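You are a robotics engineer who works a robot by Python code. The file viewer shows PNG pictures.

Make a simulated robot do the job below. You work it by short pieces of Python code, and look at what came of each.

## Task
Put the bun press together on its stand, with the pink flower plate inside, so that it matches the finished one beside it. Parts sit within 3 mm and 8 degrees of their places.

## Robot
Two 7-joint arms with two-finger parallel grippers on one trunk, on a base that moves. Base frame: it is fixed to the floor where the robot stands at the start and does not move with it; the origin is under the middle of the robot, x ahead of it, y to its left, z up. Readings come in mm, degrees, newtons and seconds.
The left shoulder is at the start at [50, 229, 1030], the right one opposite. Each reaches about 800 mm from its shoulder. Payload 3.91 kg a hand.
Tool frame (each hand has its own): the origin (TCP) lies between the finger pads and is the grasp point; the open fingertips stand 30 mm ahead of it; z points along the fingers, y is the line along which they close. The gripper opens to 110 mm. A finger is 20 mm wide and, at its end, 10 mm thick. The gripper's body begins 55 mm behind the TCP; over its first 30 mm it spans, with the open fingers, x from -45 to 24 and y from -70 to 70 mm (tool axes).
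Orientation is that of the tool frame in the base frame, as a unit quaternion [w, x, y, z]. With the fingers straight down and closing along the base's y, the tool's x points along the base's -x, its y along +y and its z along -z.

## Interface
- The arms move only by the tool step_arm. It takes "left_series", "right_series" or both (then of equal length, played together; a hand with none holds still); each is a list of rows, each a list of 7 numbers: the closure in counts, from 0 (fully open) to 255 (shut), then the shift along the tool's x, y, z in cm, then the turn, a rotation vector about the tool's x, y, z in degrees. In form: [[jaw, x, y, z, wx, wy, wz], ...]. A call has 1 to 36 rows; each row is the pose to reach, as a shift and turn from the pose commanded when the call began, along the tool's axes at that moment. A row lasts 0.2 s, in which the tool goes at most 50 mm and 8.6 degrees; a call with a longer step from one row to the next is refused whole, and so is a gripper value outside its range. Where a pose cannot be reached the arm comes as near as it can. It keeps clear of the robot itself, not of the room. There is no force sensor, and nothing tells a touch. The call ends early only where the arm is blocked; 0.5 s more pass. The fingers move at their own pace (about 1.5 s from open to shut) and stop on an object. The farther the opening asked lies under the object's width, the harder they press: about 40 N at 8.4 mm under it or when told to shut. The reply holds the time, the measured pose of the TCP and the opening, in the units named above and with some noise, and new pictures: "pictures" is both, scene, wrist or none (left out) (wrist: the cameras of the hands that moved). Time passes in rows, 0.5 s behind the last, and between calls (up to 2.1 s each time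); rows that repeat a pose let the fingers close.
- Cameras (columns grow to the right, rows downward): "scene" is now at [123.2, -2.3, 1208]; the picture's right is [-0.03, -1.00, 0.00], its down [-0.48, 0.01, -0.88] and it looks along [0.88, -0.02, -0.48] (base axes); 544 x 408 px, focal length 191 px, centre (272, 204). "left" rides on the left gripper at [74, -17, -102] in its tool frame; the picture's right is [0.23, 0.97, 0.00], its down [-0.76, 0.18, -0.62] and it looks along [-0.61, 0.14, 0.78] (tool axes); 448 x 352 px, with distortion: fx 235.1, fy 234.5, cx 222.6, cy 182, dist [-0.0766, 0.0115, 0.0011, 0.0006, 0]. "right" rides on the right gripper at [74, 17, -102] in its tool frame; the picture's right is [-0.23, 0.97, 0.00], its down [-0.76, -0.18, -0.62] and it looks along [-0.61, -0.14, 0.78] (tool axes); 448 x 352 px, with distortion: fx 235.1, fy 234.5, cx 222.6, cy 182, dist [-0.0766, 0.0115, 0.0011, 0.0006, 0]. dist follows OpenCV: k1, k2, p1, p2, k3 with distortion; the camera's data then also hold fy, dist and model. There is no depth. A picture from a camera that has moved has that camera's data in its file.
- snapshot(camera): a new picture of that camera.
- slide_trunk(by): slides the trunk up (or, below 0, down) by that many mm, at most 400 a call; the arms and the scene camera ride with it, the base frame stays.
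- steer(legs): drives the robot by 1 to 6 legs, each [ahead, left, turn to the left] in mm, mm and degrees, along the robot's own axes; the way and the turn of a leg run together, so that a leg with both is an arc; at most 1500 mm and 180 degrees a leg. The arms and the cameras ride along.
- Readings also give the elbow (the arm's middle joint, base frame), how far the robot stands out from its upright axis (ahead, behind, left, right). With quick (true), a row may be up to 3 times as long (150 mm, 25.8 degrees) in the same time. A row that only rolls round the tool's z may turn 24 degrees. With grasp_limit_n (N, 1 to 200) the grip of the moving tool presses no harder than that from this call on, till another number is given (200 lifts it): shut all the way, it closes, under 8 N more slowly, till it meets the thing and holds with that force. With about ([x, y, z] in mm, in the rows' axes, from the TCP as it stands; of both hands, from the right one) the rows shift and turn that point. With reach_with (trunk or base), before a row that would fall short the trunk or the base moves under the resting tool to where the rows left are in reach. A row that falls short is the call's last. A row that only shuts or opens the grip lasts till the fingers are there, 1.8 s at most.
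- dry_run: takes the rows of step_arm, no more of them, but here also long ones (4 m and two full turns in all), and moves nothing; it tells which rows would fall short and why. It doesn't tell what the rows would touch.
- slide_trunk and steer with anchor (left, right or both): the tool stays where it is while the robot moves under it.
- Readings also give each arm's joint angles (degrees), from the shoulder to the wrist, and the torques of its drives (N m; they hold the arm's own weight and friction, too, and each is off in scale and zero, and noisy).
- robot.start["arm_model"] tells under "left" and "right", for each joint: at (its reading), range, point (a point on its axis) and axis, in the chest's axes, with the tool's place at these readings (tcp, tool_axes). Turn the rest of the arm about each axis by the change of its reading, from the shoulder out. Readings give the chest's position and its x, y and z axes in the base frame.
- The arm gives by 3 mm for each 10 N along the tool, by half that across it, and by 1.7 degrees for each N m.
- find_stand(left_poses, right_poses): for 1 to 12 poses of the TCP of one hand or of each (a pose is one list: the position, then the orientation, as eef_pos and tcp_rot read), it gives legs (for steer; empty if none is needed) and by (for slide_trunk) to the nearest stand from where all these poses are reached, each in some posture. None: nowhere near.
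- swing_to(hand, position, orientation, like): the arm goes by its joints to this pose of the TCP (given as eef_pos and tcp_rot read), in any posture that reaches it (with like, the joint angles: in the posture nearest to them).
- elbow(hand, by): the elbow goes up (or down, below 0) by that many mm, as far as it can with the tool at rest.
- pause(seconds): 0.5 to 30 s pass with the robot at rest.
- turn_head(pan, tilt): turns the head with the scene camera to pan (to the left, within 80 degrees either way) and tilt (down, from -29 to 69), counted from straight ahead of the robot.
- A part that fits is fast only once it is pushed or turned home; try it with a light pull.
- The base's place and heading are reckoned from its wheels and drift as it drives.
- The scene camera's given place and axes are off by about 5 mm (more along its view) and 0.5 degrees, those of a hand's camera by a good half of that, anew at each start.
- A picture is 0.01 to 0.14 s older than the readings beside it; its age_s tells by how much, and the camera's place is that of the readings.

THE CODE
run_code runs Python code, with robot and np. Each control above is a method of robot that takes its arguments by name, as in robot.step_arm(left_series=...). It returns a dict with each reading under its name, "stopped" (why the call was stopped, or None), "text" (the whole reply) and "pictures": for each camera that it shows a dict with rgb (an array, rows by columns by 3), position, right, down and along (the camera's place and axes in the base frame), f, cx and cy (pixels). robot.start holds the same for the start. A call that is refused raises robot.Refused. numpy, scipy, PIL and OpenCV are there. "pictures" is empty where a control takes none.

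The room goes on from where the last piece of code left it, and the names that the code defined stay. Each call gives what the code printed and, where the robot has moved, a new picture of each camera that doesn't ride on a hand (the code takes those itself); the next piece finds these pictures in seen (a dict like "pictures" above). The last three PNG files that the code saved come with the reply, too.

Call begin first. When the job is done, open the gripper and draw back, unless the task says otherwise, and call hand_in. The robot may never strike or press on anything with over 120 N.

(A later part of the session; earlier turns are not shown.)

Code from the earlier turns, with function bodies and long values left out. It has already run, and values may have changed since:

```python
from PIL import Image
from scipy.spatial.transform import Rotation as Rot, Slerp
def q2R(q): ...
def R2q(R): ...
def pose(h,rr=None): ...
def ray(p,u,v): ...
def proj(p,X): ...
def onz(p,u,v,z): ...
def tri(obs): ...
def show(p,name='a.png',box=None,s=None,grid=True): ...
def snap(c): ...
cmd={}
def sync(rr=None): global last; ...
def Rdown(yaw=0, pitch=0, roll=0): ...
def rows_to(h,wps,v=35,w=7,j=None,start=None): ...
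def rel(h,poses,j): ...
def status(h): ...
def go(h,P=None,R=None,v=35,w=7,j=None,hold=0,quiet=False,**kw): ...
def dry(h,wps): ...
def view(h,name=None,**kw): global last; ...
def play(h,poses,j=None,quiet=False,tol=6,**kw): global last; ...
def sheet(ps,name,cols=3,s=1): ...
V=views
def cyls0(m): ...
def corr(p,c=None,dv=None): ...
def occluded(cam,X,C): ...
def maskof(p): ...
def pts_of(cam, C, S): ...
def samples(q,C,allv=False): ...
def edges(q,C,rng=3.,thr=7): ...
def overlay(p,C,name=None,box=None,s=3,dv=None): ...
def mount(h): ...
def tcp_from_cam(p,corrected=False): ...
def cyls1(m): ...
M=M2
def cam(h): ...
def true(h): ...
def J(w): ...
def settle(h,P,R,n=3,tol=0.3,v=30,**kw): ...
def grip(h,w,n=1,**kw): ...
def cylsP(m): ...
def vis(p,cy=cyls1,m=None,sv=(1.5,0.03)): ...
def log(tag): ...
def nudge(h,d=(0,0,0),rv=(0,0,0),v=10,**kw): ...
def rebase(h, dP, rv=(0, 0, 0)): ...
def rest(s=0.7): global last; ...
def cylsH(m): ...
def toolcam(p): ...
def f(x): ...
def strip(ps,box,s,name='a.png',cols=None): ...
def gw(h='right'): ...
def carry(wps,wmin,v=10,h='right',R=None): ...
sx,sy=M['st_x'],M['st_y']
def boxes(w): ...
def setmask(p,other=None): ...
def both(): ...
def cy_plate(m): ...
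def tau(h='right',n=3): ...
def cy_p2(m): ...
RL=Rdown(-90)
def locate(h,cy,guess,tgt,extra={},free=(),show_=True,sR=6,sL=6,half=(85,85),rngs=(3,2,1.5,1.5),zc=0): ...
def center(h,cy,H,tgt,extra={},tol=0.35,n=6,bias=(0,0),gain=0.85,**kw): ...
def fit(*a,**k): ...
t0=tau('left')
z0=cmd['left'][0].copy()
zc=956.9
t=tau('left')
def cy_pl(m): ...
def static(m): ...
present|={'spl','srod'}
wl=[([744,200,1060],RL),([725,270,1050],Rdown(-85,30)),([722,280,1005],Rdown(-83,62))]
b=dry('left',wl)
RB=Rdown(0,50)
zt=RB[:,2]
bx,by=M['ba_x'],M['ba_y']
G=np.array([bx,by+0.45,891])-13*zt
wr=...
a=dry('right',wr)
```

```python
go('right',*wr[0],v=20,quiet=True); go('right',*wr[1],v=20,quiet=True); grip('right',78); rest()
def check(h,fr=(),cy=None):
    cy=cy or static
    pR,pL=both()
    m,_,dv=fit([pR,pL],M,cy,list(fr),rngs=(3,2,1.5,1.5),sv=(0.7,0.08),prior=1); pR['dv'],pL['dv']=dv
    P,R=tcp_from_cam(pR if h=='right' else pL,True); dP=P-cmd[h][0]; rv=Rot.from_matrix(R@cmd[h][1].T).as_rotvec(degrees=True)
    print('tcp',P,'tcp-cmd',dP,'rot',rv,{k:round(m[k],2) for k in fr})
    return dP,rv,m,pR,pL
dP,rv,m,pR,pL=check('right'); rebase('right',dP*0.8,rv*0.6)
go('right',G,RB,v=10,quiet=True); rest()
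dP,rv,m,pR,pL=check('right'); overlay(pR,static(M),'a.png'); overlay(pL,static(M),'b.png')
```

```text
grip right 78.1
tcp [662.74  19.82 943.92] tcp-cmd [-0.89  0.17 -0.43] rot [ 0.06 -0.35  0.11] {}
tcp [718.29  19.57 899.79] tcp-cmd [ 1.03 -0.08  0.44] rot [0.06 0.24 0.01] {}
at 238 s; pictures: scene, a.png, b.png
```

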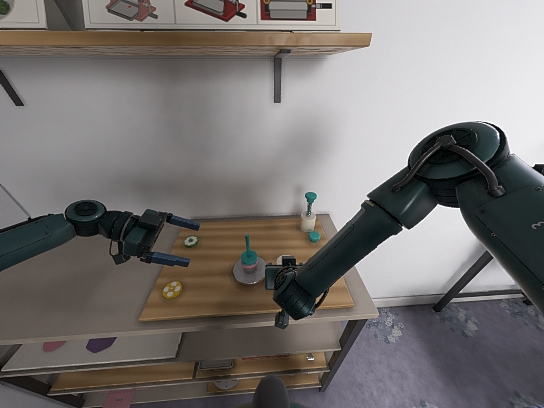

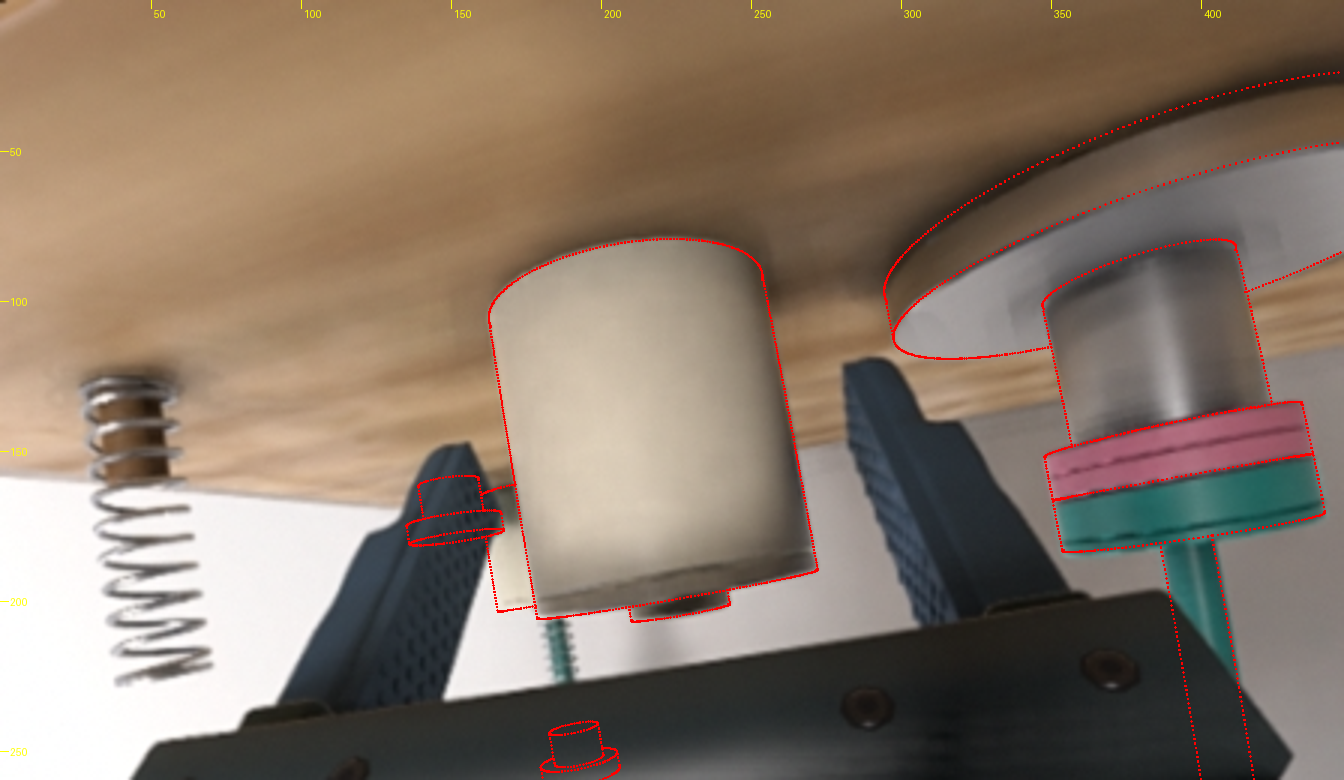

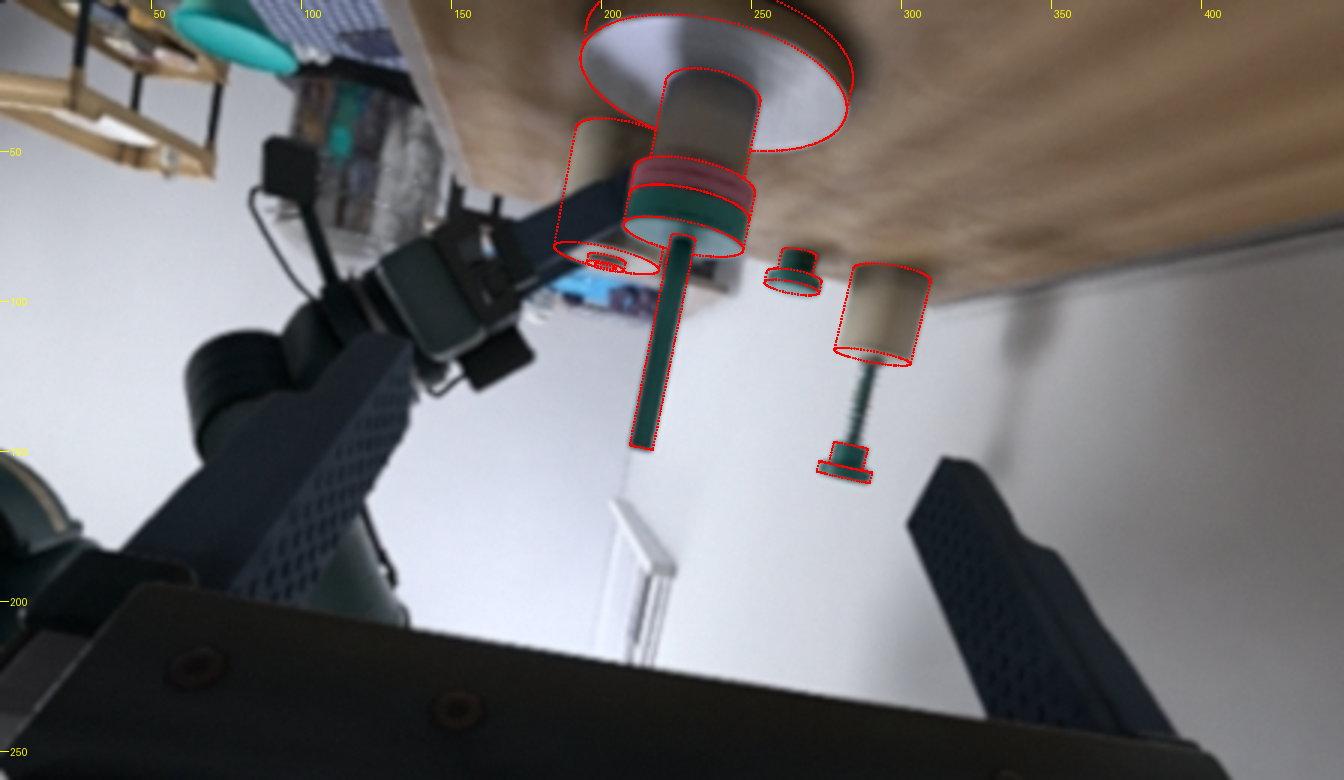

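```python
pA=cam('right')
grip('right',0,grasp_limit_n=30); rest(); pB=cam('right')
nudge('right',[0,0,4],v=4); rest(2); pC=cam('right'); print(gw())
carry([G+[0,0,15],G+[0,0,30]],50,v=6); rest(); pD=cam('right')
strip([pA,pB,pC,pD],(140,60,300,220),4,cols=2); status('right')
```

```text
grip right 53.7
53.7
[717.26  19.65 914.36] 53.7
[717.26  19.65 929.36] 53.7
right pos [718.4  20.1 928.7] err [ 1.14  0.45 -0.66] rot err [ 0.05  0.2  -0.1 ] grip 53.7 chest z 1184.0 
   q [109.0, 5.0, -135.3, 117.6, -142.8, 70.5, -44.6] tau [16.68, -0.44, 1.78, -0.36, -0.24, 0.77, -0.2]
at 245 s; pictures: scene, a.png
```

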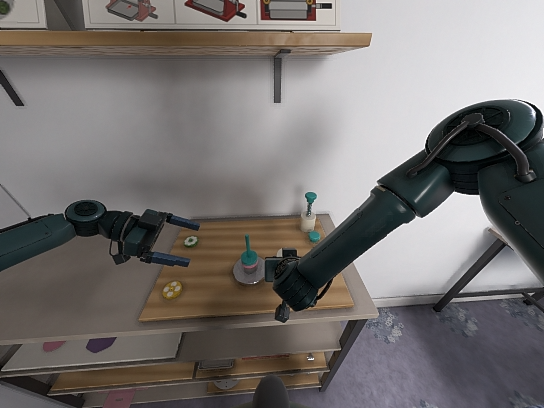

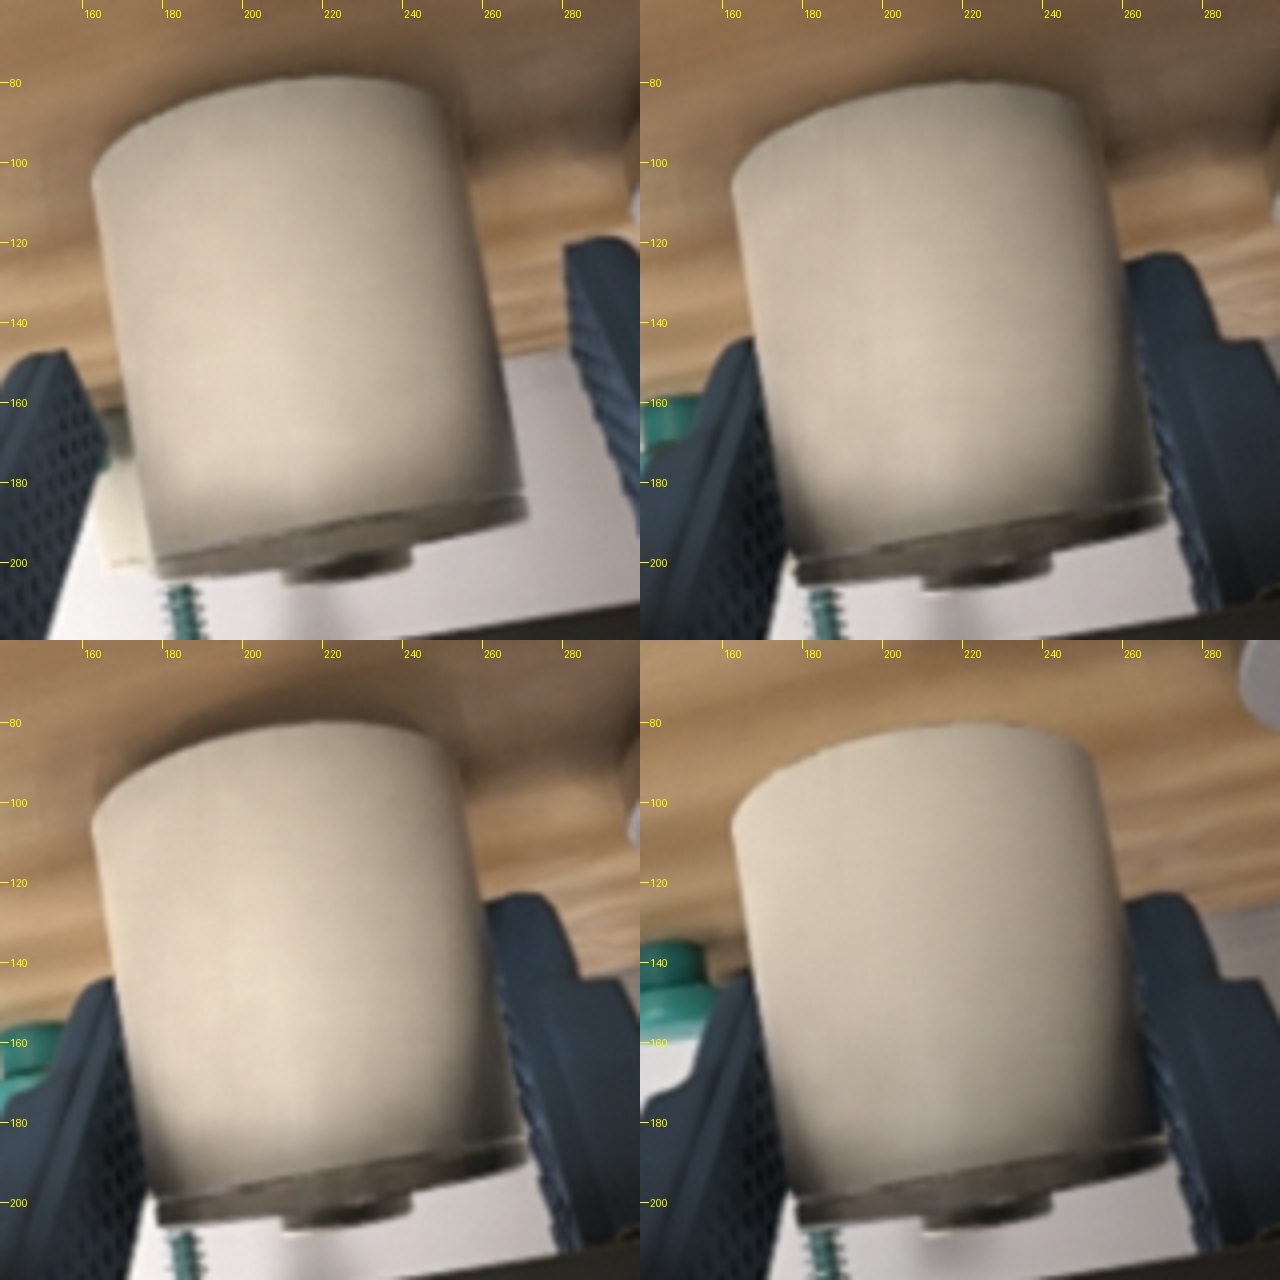

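```python
def samples(q,C,allv=False):
    cam=q['position']; S=[]
    for i,(n,cx,cy,z0,z1,r,fl) in enumerate(C):
        F=fl.split()
        if 'x' in F and not allv: continue
        dist=np.linalg.norm([cx-cam[0],cy-cam[1],z1-cam[2]]); px=q['f']/dist
        N=int(np.clip(2*np.pi*r*px/(1 if allv else 3),10,400)); a0=np.arctan2(cam[1]-cy,cam[0]-cx)
        for a in np.linspace(0,2*np.pi,N,endpoint=False):
            if 'nt' not in F and (allv or not('nf' in F and np.cos(a-a0)>0 and cam[2]>z1)): S.append((i,0,a,1))
            if fl!='t' and 'NB' not in F and (allv or 'nb' not in F): S.append((i,0,a,0))
        if fl!='t' and np.hypot(cam[0]-cx,cam[1]-cy)>r:
            N=int((z1-z0)*px/(1 if allv else 2)*np.hypot(cam[0]-cx,cam[1]-cy)/dist)
            for t in (np.arange(N)+.5)/max(N,1): S+= [(i,1,1,t),(i,1,-1,t)]
    S=np.array(S,float); X,T=pts_of(cam,C,S)
    ok=~occluded(cam,X,C); zz=(X-cam)@q['along']; ok&=zz>30
    ok&=np.linalg.norm(X-cam,axis=1)<zz*2.0
    uv=proj(q,X); H,W=q['rgb'].shape[:2]
    ok&=(uv[:,0]>0)&(uv[:,0]<W-1)&(uv[:,1]>0)&(uv[:,1]<H-1)
    S,X,T,uv=S[ok],X[ok],T[ok],uv[ok]
    if not allv:
        ok=maskof(q)[uv[:,1].round().astype(int),uv[:,0].round().astype(int)]==0
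        S,X,T,uv=S[ok],X[ok],T[ok],uv[ok]
    t=proj(q,X+0.2*T)-uv; t/=np.linalg.norm(t,axis=1)[:,None]+1e-9
    return S,uv,np.c_[-t[:,1],t[:,0]]
def tilted(name,x,y,z0,z1,r,tx,ty,zref,n=4,top='',bot=''):
    C=[]; zs=np.linspace(z0,z1,n+1)
    for i in range(n):
        zm=(zs[i]+zs[i+1])/2-zref
        C.append((name,x+zm*np.radians(tx),y+zm*np.radians(ty),zs[i],zs[i+1],r,(bot if i==0 else 'NB')+' '+(top if i==n-1 else 'nt')))
    return C
present-={'ba','co','ho'}
def cy_ba(m):
    zr=m['hz']+55
    return static(m)+tilted('hba',m['hx'],m['hy'],m['hz']-0.2,m['hz']+58.2,m['hr'],m['tx'],m['ty'],zr,top='nf')+[('hco',m['hx'],m['hy'],m['hz']+58.2,m['hz']+62,9.7,'nb')]
carry([G+[0,0,90],G+[0,0,158],G+[sx-bx,123.2-by,158]+[-1,0,0]],50,v=12); rest()
VERB=True
H,m,pR,pL=locate('right',cy_ba,[743.4,123.2,1014],'sp',dict(hr=27.4,tx=0,ty=0),['hr','tx','ty'],zc=0,half=(100,110),sR=5,sL=5)
```

```text
[717.26  19.65 989.36] 53.7
[ 717.26   19.65 1057.36] 53.7
[ 732.31  123.65 1057.36] 53.7
n 790 med res 0.246 hx=742.51(0.63) hy=123.27(0.37) hz=1013.38(0.27) hr=26.87(0.15) tx=0.57(0.91) ty=-0.27(0.46)
dv rms [0.39 0.19 0.56 0.02 0.05 0.05]
held-target [  -0.94    0.07 1013.38] held-tcp [  8.51  -0.05 -44.08] tcp-cmd [ 1.69 -0.33  0.11] rot [ 0.15  0.15 -0.02] tau [16.72, 1.82, 2.05, -1.98] grip 53.7
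at 251 s; pictures: scene, a.png, b.png
```

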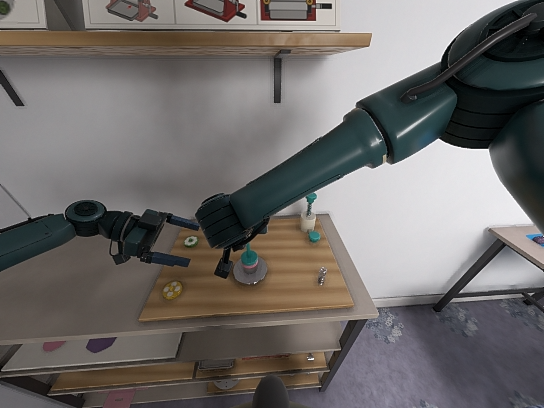

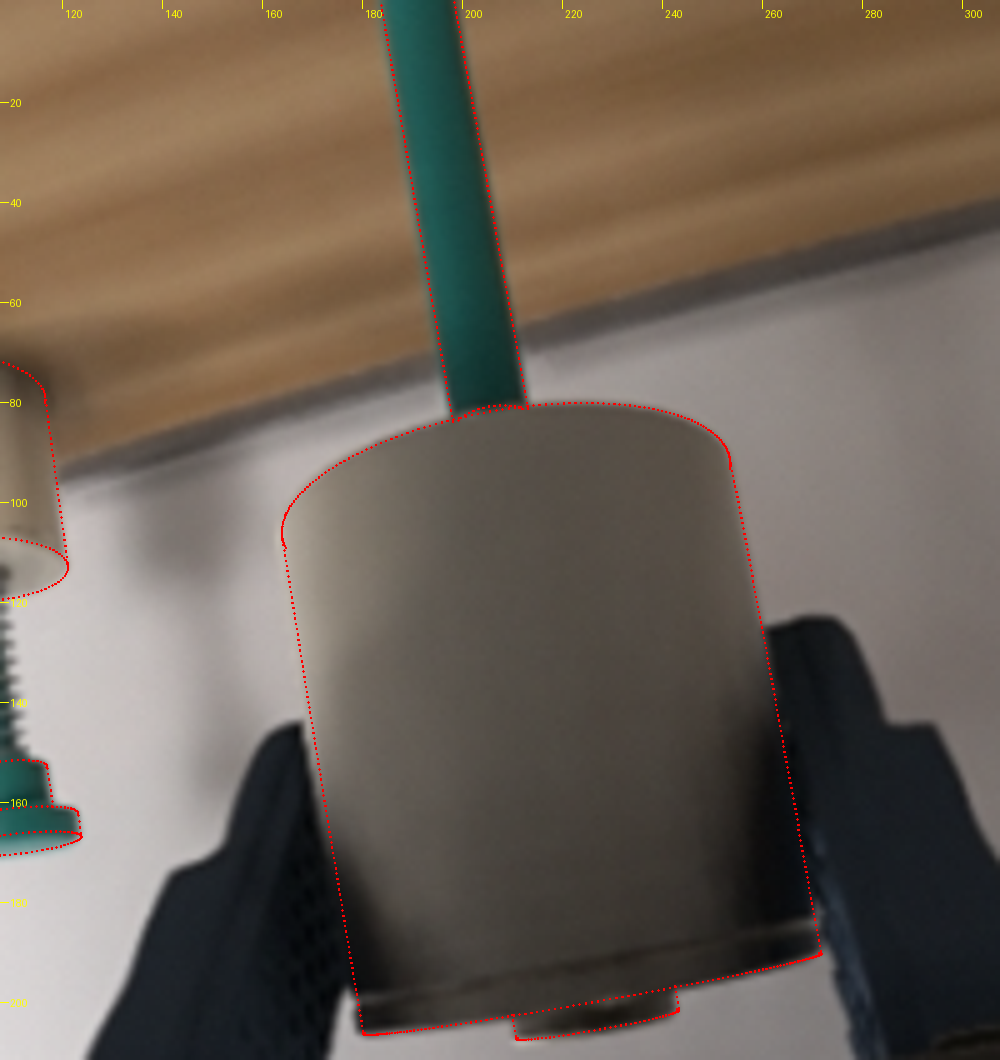

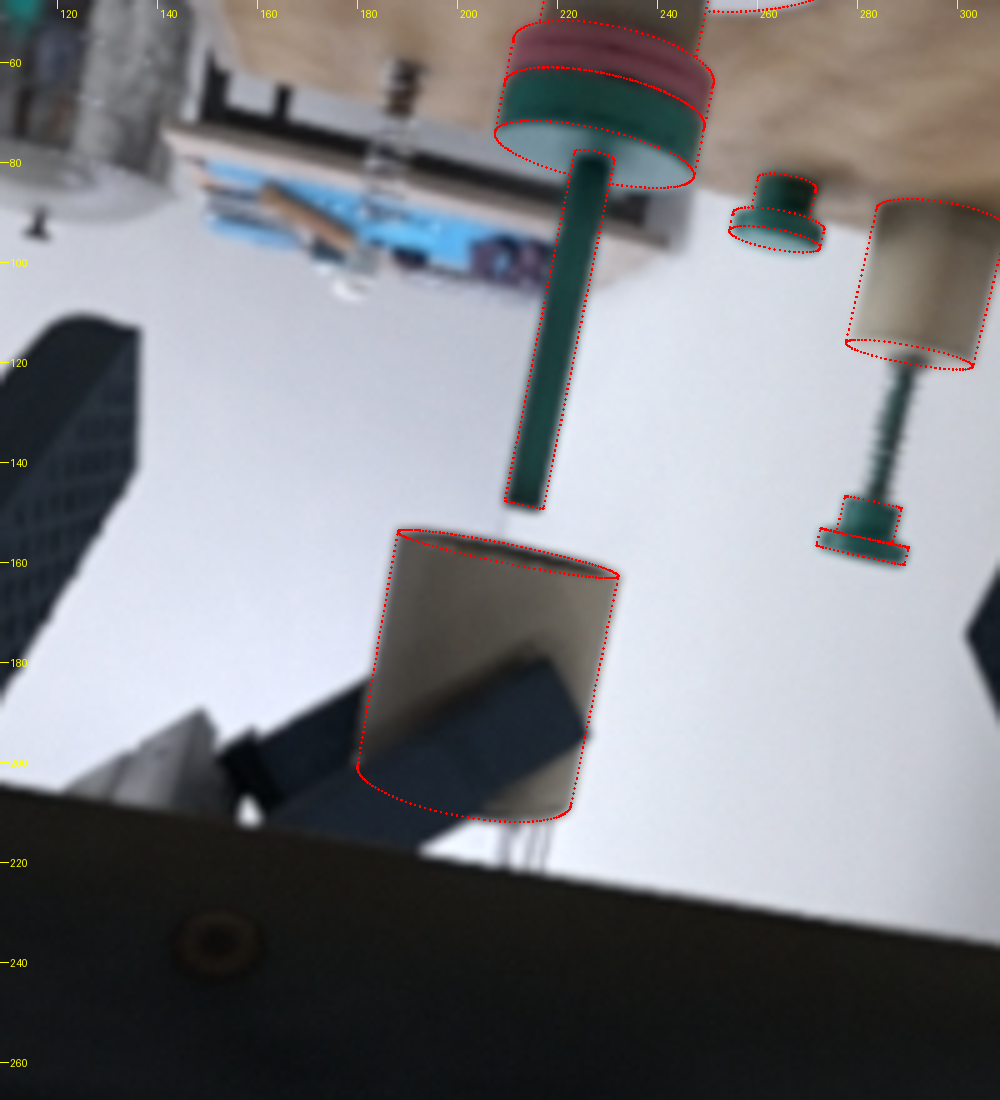

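```python
nudge('right',[0.9,0,-20],v=6); nudge('right',[0,0,-41],v=6); rest()
H,m,pR,pL=locate('right',cy_ba,H+[0.9,0,-61],'sp',dict(hr=26.9,tx=0,ty=0),['hr','tx','ty'],zc=10,half=(100,100),sR=5,sL=5)
t0=tau(); print(t0)
```

```text
n 832 med res 0.321 hx=743.61(0.57) hy=124.04(0.38) hz=952.89(0.22) hr=27.42(0.14) tx=-0.22(0.82) ty=0.27(0.46)
dv rms [0.84 0.58 0.45 0.02 0.05 0.02]
held-target [  0.16   0.84 952.89] held-tcp [  8.19  -0.21 -44.03] tcp-cmd [2.2  0.6  0.56] rot [0.03 0.24 0.04] tau [16.76, 2.02, 2.62, -1.43] grip 53.7
[16.81  1.69  2.34 -1.47 -0.38  0.69 -0.18]
at 256 s; pictures: scene, a.png, b.png
```

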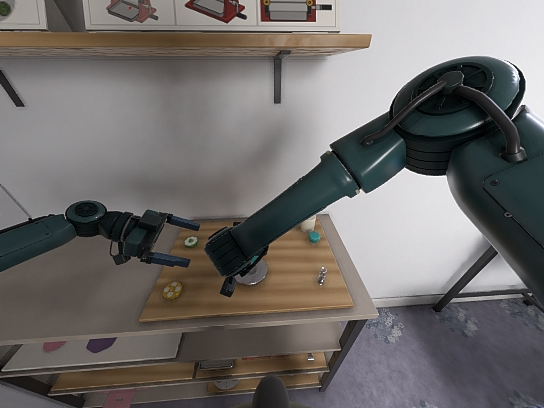

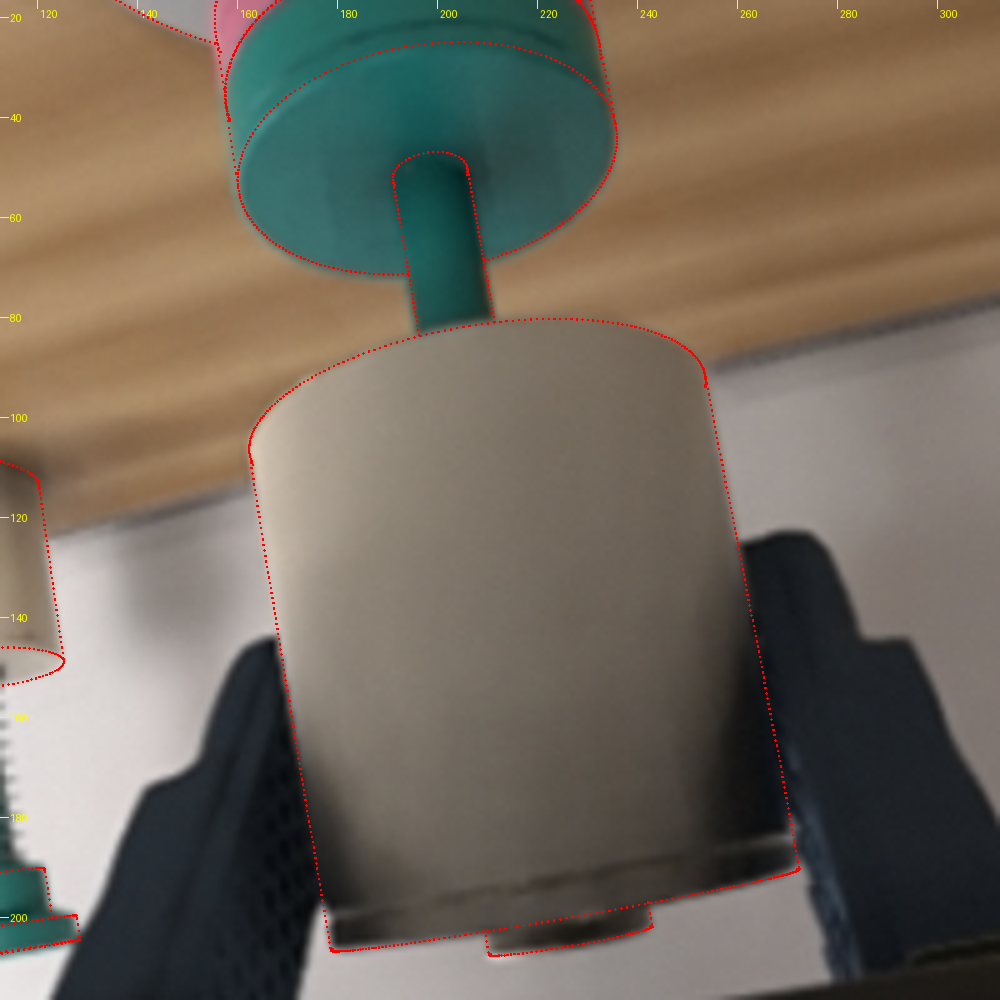

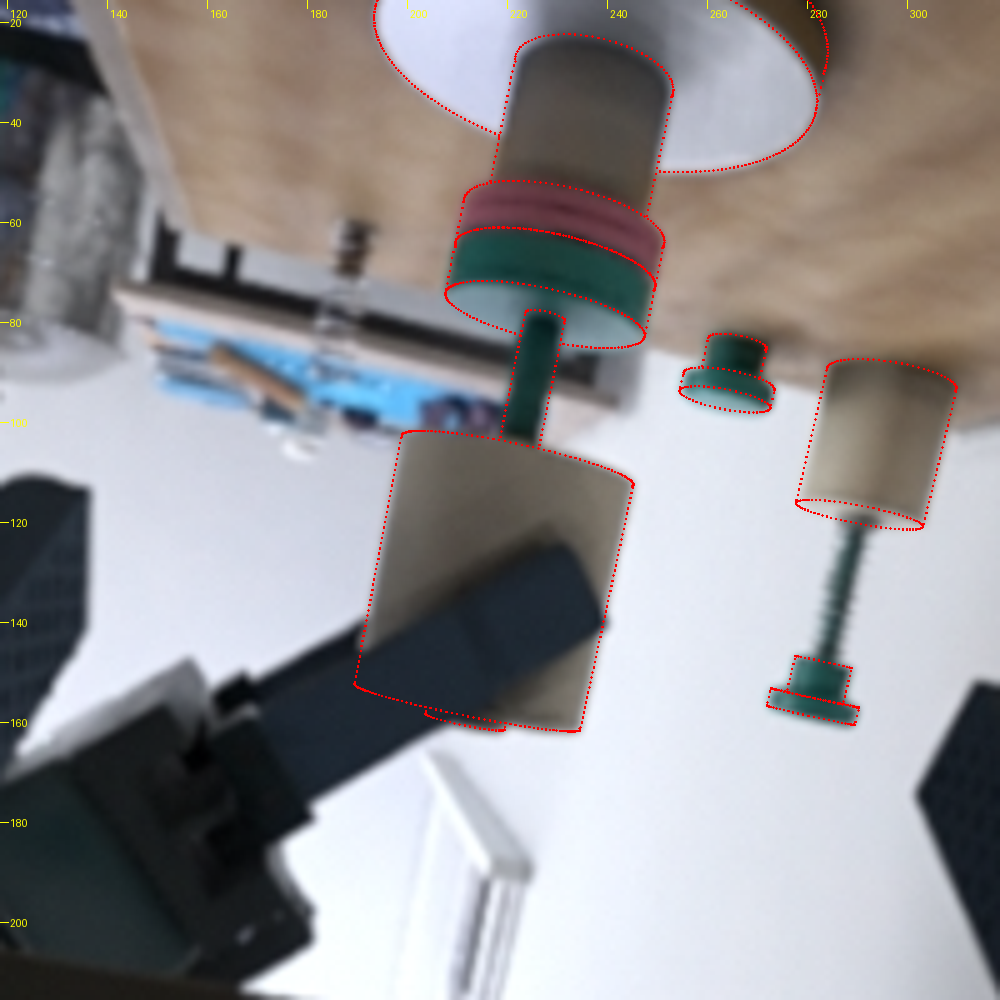

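```python
VERB=False
ex=dict(hr=27.35,tx=0,ty=0)
H,ok=center('right',cy_ba,H,'sp',ex,tol=0.4,n=4)
t0=tau(); print(t0)
for i in range(8):
    nudge('right',[0,0,-2.5],v=2.5); t=tau(n=2); print(i,cmd['right'][0][2],t-t0)
    H,m,pR,pL=locate('right',cy_ba,H+[0,0,-2.2],'sp',ex,[],zc=30,half=(70,70),sR=6,sL=6)
    if t[0]-t0[0]<-1.2: break
```

```text
held-target [  0.28   0.65 952.92] held-tcp [  8.21  -0.37 -44.  ] tcp-cmd [2.31 0.57 0.56] rot [0.03 0.23 0.03] tau [17.01, 1.56, 1.96, -1.46] grip 53.7
held-target [  0.28  -0.37 953.03] held-tcp [  8.36  -0.37 -44.09] tcp-cmd [2.4  0.11 0.76] rot [ 0.06  0.21 -0.01] tau [16.99, 1.25, 2.13, -1.3] grip 53.7
held-target [ -0.64  -0.37 952.9 ] held-tcp [  8.47  -0.36 -44.08] tcp-cmd [ 1.6  -0.22  0.62] rot [ 0.12  0.12 -0.04] tau [16.96, 1.14, 2.08, -1.57] grip 53.7
held-target [ -0.65  -0.39 952.85] held-tcp [  8.44  -0.35 -44.07] tcp-cmd [ 1.08 -0.56  0.56] rot [ 0.12  0.13 -0.04] tau [16.41, 1.25, 2.28, -1.97] grip 53.7
[16.68  1.22  1.8  -1.78 -0.3   0.65 -0.17]
0 993.856238925925 [-0.41 -0.14  0.28  0.2  -0.04  0.01  0.  ]
held-target [  0.44   0.69 950.24] held-tcp [  8.38  -0.41 -44.03] tcp-cmd [1.68 0.24 0.41] rot [ 0.03  0.16 -0.05] tau [16.42, 1.2, 2.06, -1.41] grip 53.7
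1 991.356238925925 [-0.13  0.14  0.2   0.45 -0.02  0.   -0.03]
held-target [  0.42   0.64 947.79] held-tcp [  8.48  -0.37 -44.07] tcp-cmd [1.55 0.16 0.5 ] rot [0.06 0.14 0.  ] tau [16.88, 1.42, 2.04, -1.26] grip 53.7
2 988.856238925925 [ 0.29  0.23  0.11  0.25 -0.05  0.07  0.02]
held-target [  0.48   0.62 945.29] held-tcp [  8.34  -0.37 -44.03] tcp-cmd [1.77 0.14 0.47] rot [ 0.07  0.16 -0.01] tau [17.4, 1.61, 1.94, -1.43] grip 53.7
3 986.356238925925 [ 0.13 -0.05  0.11  0.15 -0.05  0.01  0.01]
held-target [  0.43   0.64 942.77] held-tcp [  8.22  -0.4  -44.03] tcp-cmd [1.84 0.19 0.44] rot [ 0.01  0.16 -0.03] tau [17.09, 1.65, 2.14, -1.61] grip 53.7
4 983.856238925925 [-0.05 -0.11  0.5   0.21 -0.05  0.02  0.05]
held-target [  0.26   0.67 940.47] held-tcp [  8.44  -0.41 -44.08] tcp-cmd [1.44 0.23 0.69] rot [0.02 0.14 0.07] tau [16.82, 1.11, 2.45, -1.27] grip 53.7
5 981.356238925925 [ 0.84  0.14  0.33  0.24 -0.04 -0.    0.02]
held-target [  0.12   0.71 937.36] held-tcp [  8.64  -0.44 -44.26] tcp-cmd [1.1  0.29 0.27] rot [0.03 0.18 0.01] tau [17.42, 1.1, 2.02, -1.48] grip 53.7
6 978.856238925925 [-0.02 -0.39  0.23  0.47 -0.09 -0.01  0.03]
held-target [  0.42   0.49 934.77] held-tcp [  8.46  -0.37 -44.19] tcp-cmd [1.58 0.01 0.1 ] rot [ 0.12  0.11 -0.01] tau [17.0, 1.02, 2.15, -1.28] grip 53.7
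7 976.356238925925 [ 0.23 -0.25  0.3   0.53 -0.06  0.    0.01]
held-target [  0.21   0.52 932.48] held-tcp [  8.55  -0.38 -44.26] tcp-cmd [1.29 0.05 0.38] rot [0.13 0.24 0.05] tau [17.23, 1.36, 2.2, -1.24] grip 53.7
at 269 s; pictures: scene, a.png, b.png
```

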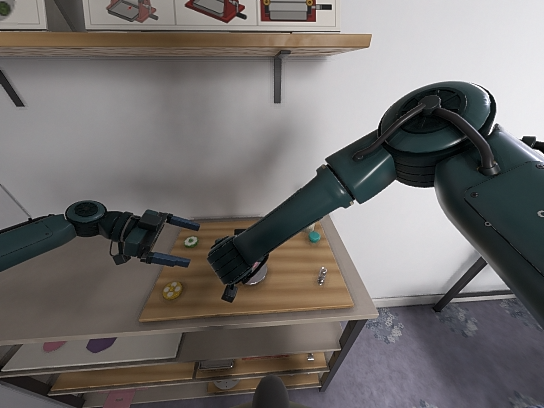

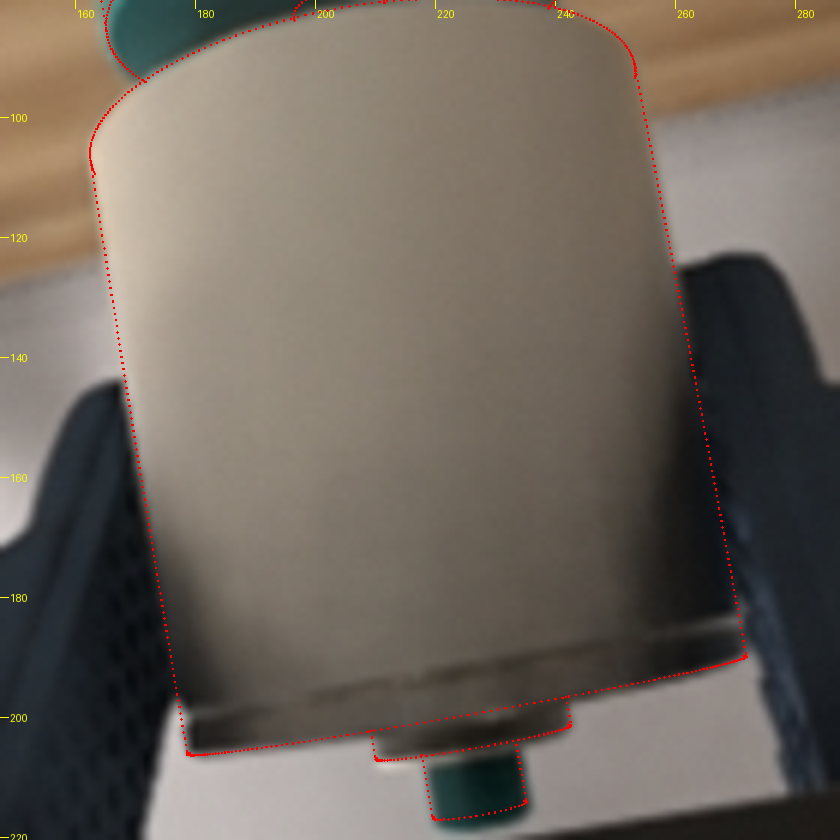

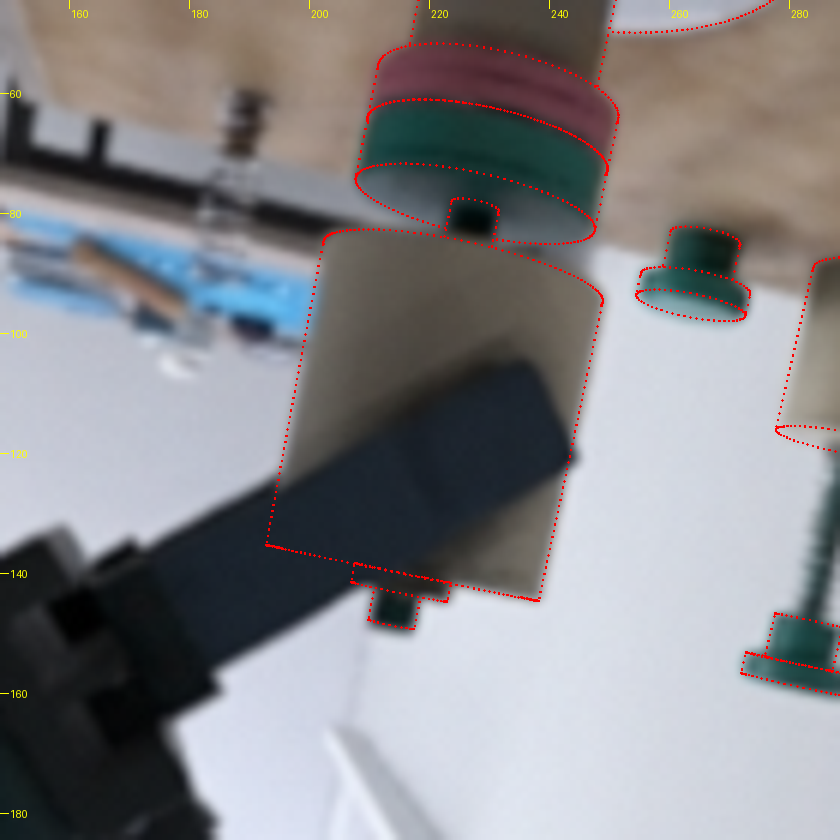

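```python
nudge('right',[-0.25,-0.5,-10],v=5); t0=tau(); H=H+[-.25,-.5,-10]
H,m,pR,pL=locate('right',cy_ba,H,'sp',ex,[],show_=False)
for i,dz in enumerate([2.5,2.5,3,5,5,8,10,10,7,2,1.5,1.5,1.5]):
    e=H[:2]-[M['sp_x'],M['sp_y']]
    nudge('right',[-0.5*e[0],-0.5*e[1],-dz],v=2.5); t=tau(n=2); print(i,cmd['right'][0][2],t-t0)
    H,m,pR,pL=locate('right',cy_ba,H+[0,0,-dz],'sp',ex,[],zc=30,half=(80,80),sR=6,sL=6)
    if t[0]-t0[0]<-1.3: break
```

```text
held-target [  0.1    0.42 922.46] held-tcp [  8.62  -0.42 -44.27] tcp-cmd [1.35 0.48 0.37] rot [ 0.11  0.19 -0.05] tau [16.91, 1.43, 2.21, -1.6] grip 53.7
0 963.856238925925 [-0.11 -0.54 -0.36  0.08 -0.01 -0.02  0.03]
held-target [  0.04   0.36 919.97] held-tcp [  8.64  -0.38 -44.27] tcp-cmd [1.32 0.6  0.39] rot [ 0.14  0.18 -0.07] tau [17.46, 1.08, 2.23, -0.98] grip 53.7
1 961.356238925925 [ 0.57  0.07  0.29  0.27 -0.09 -0.02  0.  ]
held-target [  0.13  -0.52 917.55] held-tcp [  8.54  -0.39 -44.27] tcp-cmd [ 1.52 -0.08  0.46] rot [0.09 0.17 0.02] tau [17.3, 1.27, 2.31, -0.79] grip 53.7
2 958.356238925925 [-0.16 -0.36 -0.34 -0.3   0.01 -0.05  0.03]
held-target [  0.35  -0.77 913.68] held-tcp [  9.46  -0.7  -46.07] tcp-cmd [ 0.89 -0.29  1.4 ] rot [ 0.14  0.21 -0.  ] tau [16.93, 0.95, 1.58, -1.37] grip 53.7
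3 953.356238925925 [-0.04 -0.73  0.01  0.08 -0.03 -0.03 -0.03]
held-target [  0.58  -0.06 908.29] held-tcp [  9.75  -0.9  -46.24] tcp-cmd [1.01 0.23 1.17] rot [ 0.05  0.1  -0.03] tau [17.42, 0.76, 2.01, -1.26] grip 53.7
4 948.356238925925 [ 0.5  -0.84 -0.08  0.1   0.    0.   -0.02]
held-target [  0.12   0.16 901.52] held-tcp [  9.4   -0.66 -48.29] tcp-cmd [1.19 0.18 1.45] rot [0.12 0.23 0.08] tau [17.82, 0.55, 1.93, -0.88] grip 53.7
5 940.356238925925 [ 0.58 -1.19  0.44  0.43 -0.01 -0.02 -0.02]
held-target [ -0.04   0.09 894.01] held-tcp [  9.01  -0.57 -47.27] tcp-cmd [1.48 0.1  0.92] rot [0.04 0.19 0.  ] tau [17.42, -0.18, 2.54, -0.43] grip 53.7
6 930.356238925925 [ 0.21 -0.94  0.01  0.38 -0.03 -0.02 -0.01]
held-target [ -0.43   0.15 884.11] held-tcp [  8.94  -0.54 -47.23] tcp-cmd [1.14 0.18 0.98] rot [ 0.1   0.14 -0.05] tau [17.66, 0.27, 2.41, -0.94] grip 53.7
7 920.356238925925 [ 0.24 -1.05  0.44  0.57  0.01 -0.02 -0.03]
held-target [  0.08   0.44 873.91] held-tcp [  8.73  -0.44 -46.81] tcp-cmd [1.65 0.45 0.37] rot [0.09 0.24 0.04] tau [17.26, 0.09, 2.85, -0.26] grip 53.7
8 913.356238925925 [ 0.49 -1.24  0.39  0.54 -0.04 -0.07 -0.03]
held-target [  0.24   0.34 866.75] held-tcp [  8.84  -0.42 -47.59] tcp-cmd [1.74 0.54 0.98] rot [0.08 0.16 0.02] tau [17.85, 0.13, 2.55, -0.43] grip 53.7
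9 911.356238925925 [ 0.17 -0.84 -0.    0.54  0.01 -0.01  0.05]
held-target [ -0.27  -0.53 864.84] held-tcp [  9.26  -0.36 -47.29] tcp-cmd [ 0.92 -0.23  0.78] rot [ 0.03  0.17 -0.02] tau [17.24, 0.22, 2.21, -0.92] grip 53.7
10 909.856238925925 [-1.26 -0.96 -0.17  0.73  0.16 -0.31 -0.07]
held-target [ -0.08   0.21 863.05] held-tcp [  9.15  -0.53 -48.2 ] tcp-cmd [1.09 0.42 1.4 ] rot [ 0.05  0.24 -0.03] tau [16.04, 0.56, 2.17, 0.05] grip 53.7
11 908.356238925925 [-2.83 -1.72 -0.43  0.96  0.28 -0.46 -0.07]
held-target [ -0.06   0.22 859.23] held-tcp [  9.18  -0.52 -52.02] tcp-cmd [1.04 0.53 2.89] rot [ 0.04  0.21 -0.03] tau [14.38, -0.28, 2.01, 0.1] grip 53.7
at 287 s; pictures: scene, a.png, b.png
```

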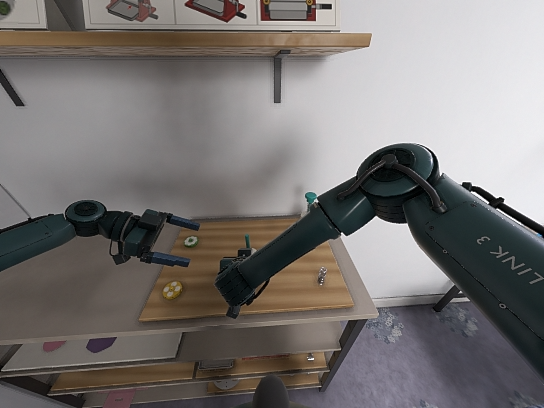

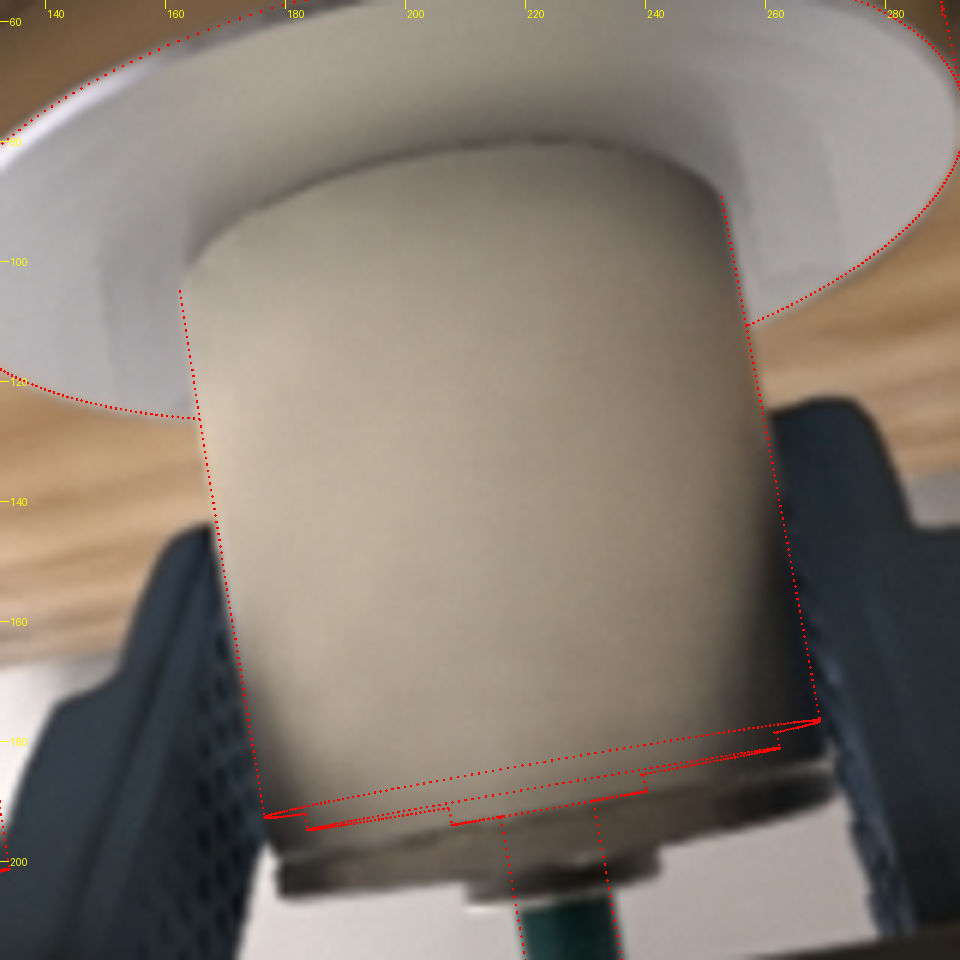

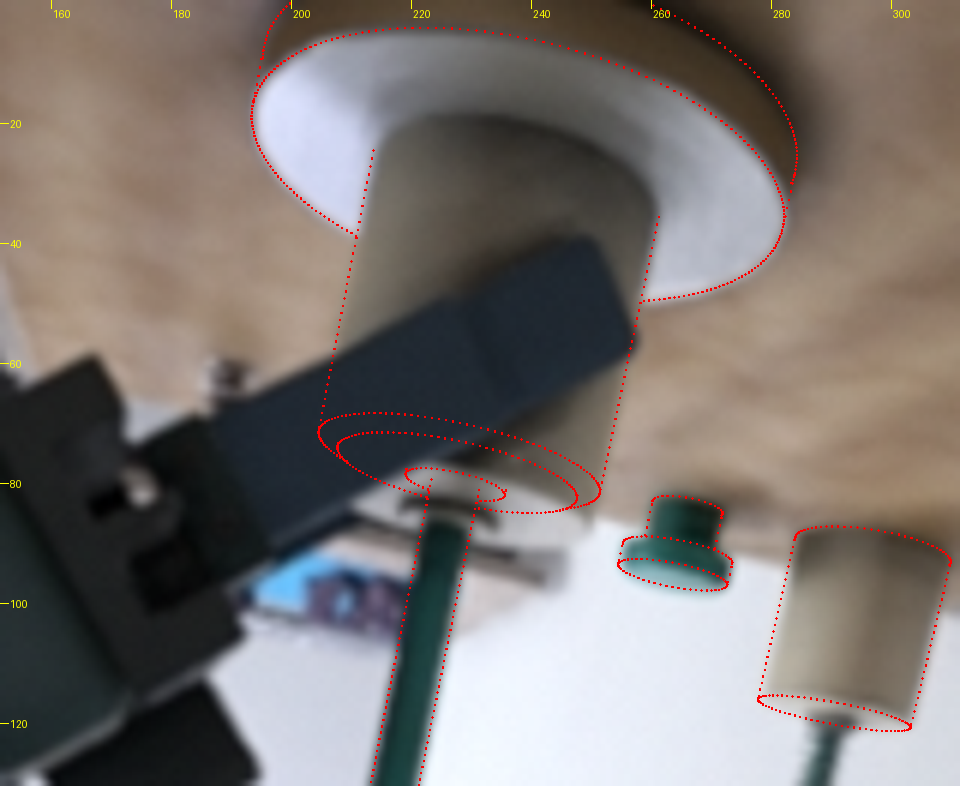

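```python
nudge('right',[0,0,2.2],v=2.5); print(tau()-t0)
grip('right',80); rest()
nudge('right',-60*zt,v=10); grip('right',110); rest()
present-={'po','pin','spk','spl'}
def cy_ba0(m): return static(m)+[('hba',m['hx'],m['hy'],m['hz']-0.2,m['hz']+58.2,27.4,'nf'),('hco',m['hx'],m['hy'],m['hz']+58.2,m['hz']+62,9.7,'nb')]
VERB=True
H,m,pR,pL=locate('right',cy_ba0,[743.4,123.3,867],'sp',{},['sp_x','sp_y','rod_top','st_x','st_y'],zc=60,half=(100,100),sR=5,sL=5)
VERB=False
```

```text
[ 0.17 -1.01  0.22  0.64  0.1  -0.06 -0.01]
grip right 79.9
grip right 110.0
n 697 med res 0.211 hx=743.53(0.41) hy=123.34(0.40) hz=867.09(0.25) sp_x=743.28(0.42) sp_y=123.29(0.41) rod_top=1002.00(0.67) st_x=743.71(0.41) st_y=123.72(0.41)
dv rms [0.61 0.5  0.15 0.03 0.06 0.02]
held-target [  0.25   0.05 867.09] held-tcp [ 55.18  -0.32 -82.45] tcp-cmd [1.14 0.25 0.42] rot [0.11 0.18 0.06] tau [15.95, 0.88, 2.19, -0.41] grip 110.0
at 293 s; pictures: scene, a.png, b.png
```

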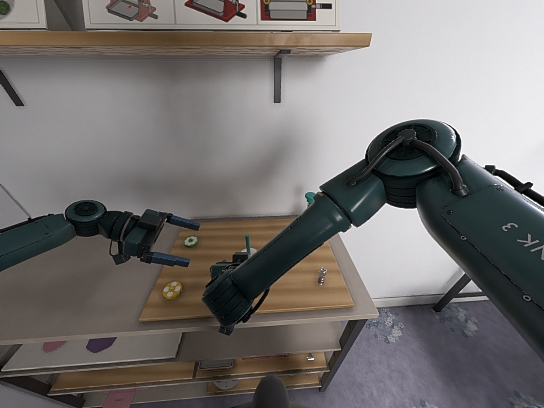

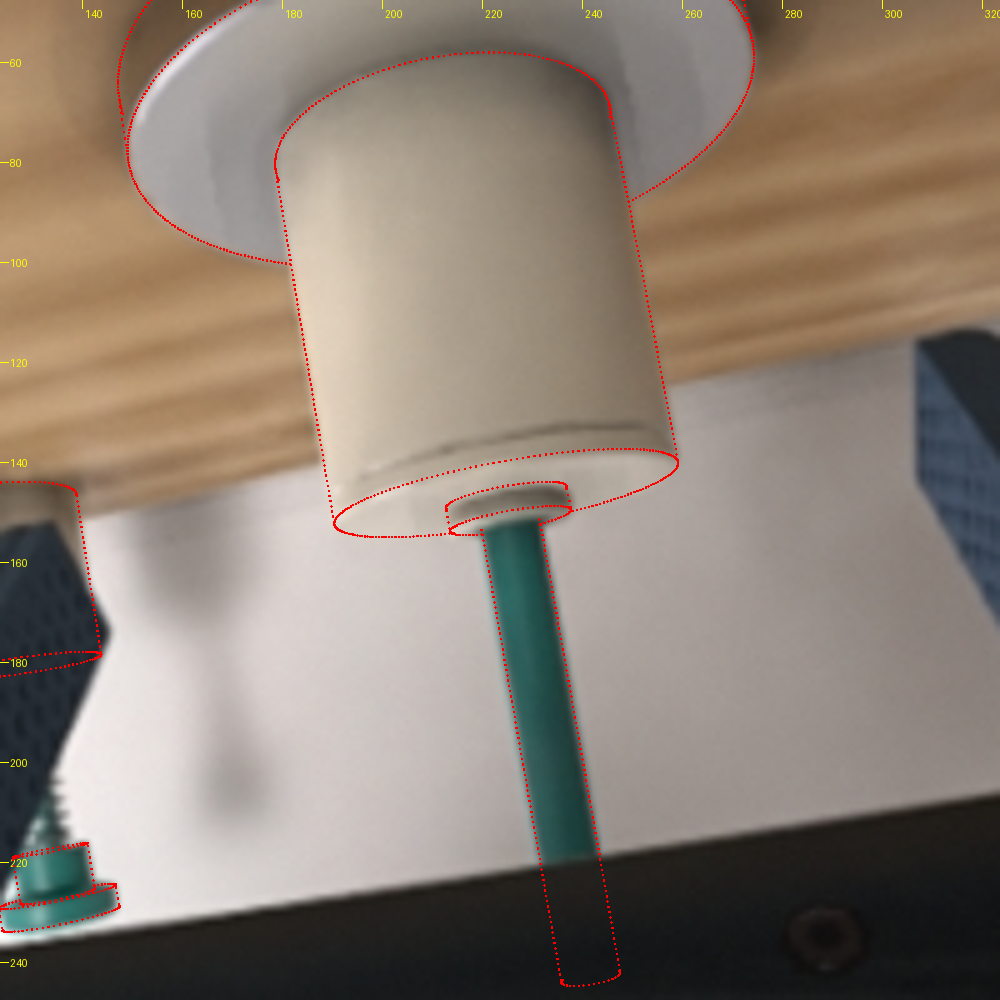

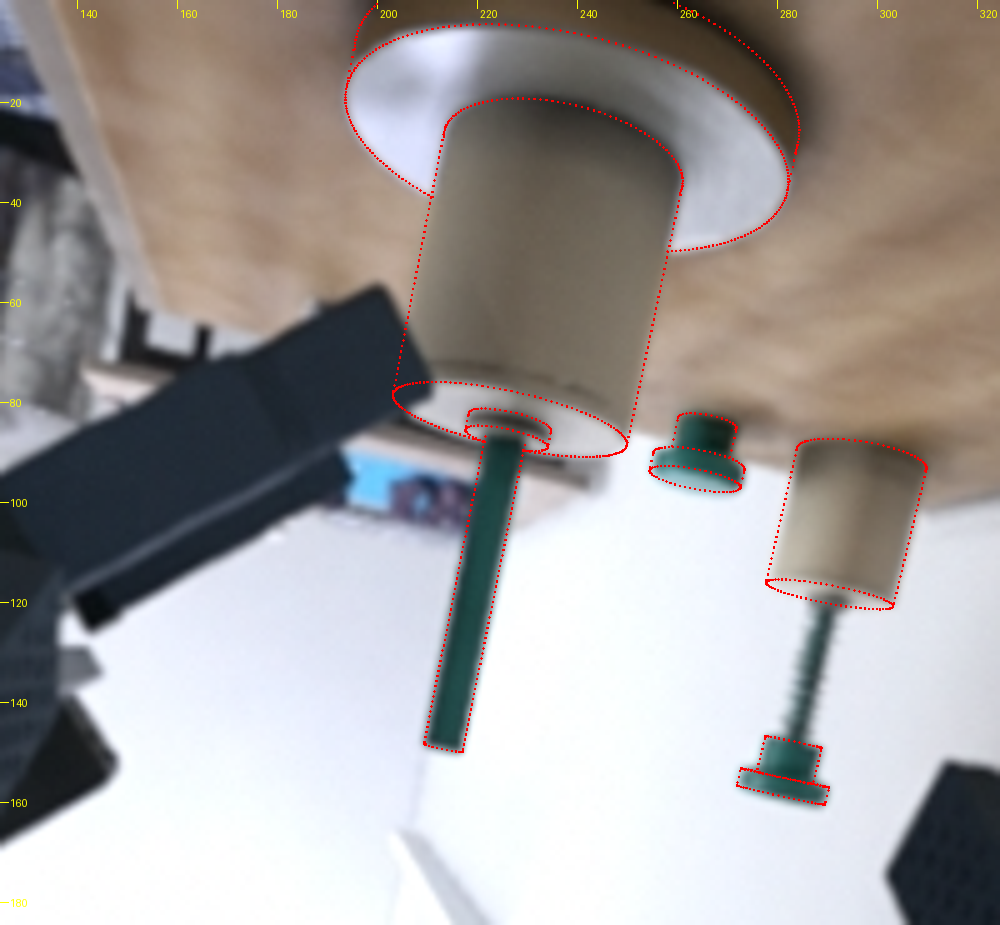

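```python
M.update(sp_x=743.35,sp_y=123.25,rod_top=1001.9,sba_x=743.5,sba_y=123.35,sba_z=867.1)
_static=static
def static(m):
    C=_static(m)
    return C+[('sba',m['sba_x'],m['sba_y'],m['sba_z']-0.2,m['sba_z']+58.2,27.4,'nf'),('sco',m['sba_x'],m['sba_y'],m['sba_z']+58.2,m['sba_z']+62,9.7,'nb')]
RS=Rdown(0,35); zs=RS[:,2]
go('right',[665,60,985],Rdown(0,40),v=20,quiet=True)
go('right',[760,-70,1010],Rdown(0,0),v=25,quiet=True)
go('right',[745,-75,975],Rdown(0,0),v=20,quiet=True); rest()
dP,rv,m,pS1,_=check('right')
GS=np.array([707.5,-80.3,897])-13*zs
go('right',GS-65*zs+[0,0,20],RS,v=20,quiet=True); go('right',GS-60*zs,RS,v=20,quiet=True); rest()
dP,rv,m,pS2,pS3=check('right')
sp=lambda x,y,r,h:[('s',x,y,855.4,855.4+h,r,'')]
def ov(p,C,X,half=45,s=5):
    u,v=proj(corr(p),X)[0]; return overlay(p,C,None,(u-half,v-half,u+half,v+half),s)
def grid(ims,name,cols=3):
    w=max(i.width for i in ims);h=max(i.height for i in ims)
    im=Image.new('RGB',(w*cols,h*((len(ims)+cols-1)//cols))); [im.paste(a,(w*(i%cols),h*(i//cols))) for i,a in enumerate(ims)]; im.save(name)
SV=[pS1,pS2,V[5],V[6],V[13],V[15]]
grid([ov(p,sp(707.5,-80.3,8.5,58),[707.5,-80.3,886],50,5) for p in SV],'a.png')
```

```text
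tcp [745.76 -75.08 975.04] tcp-cmd [ 0.76 -0.08  0.04] rot [-0.04 -0.04 -0.15] {}
tcp [666.08 -79.59 956.69] tcp-cmd [ 0.45  0.71 -0.11] rot [-0.01  0.11 -0.39] {}
at 301 s; pictures: scene, a.png
```

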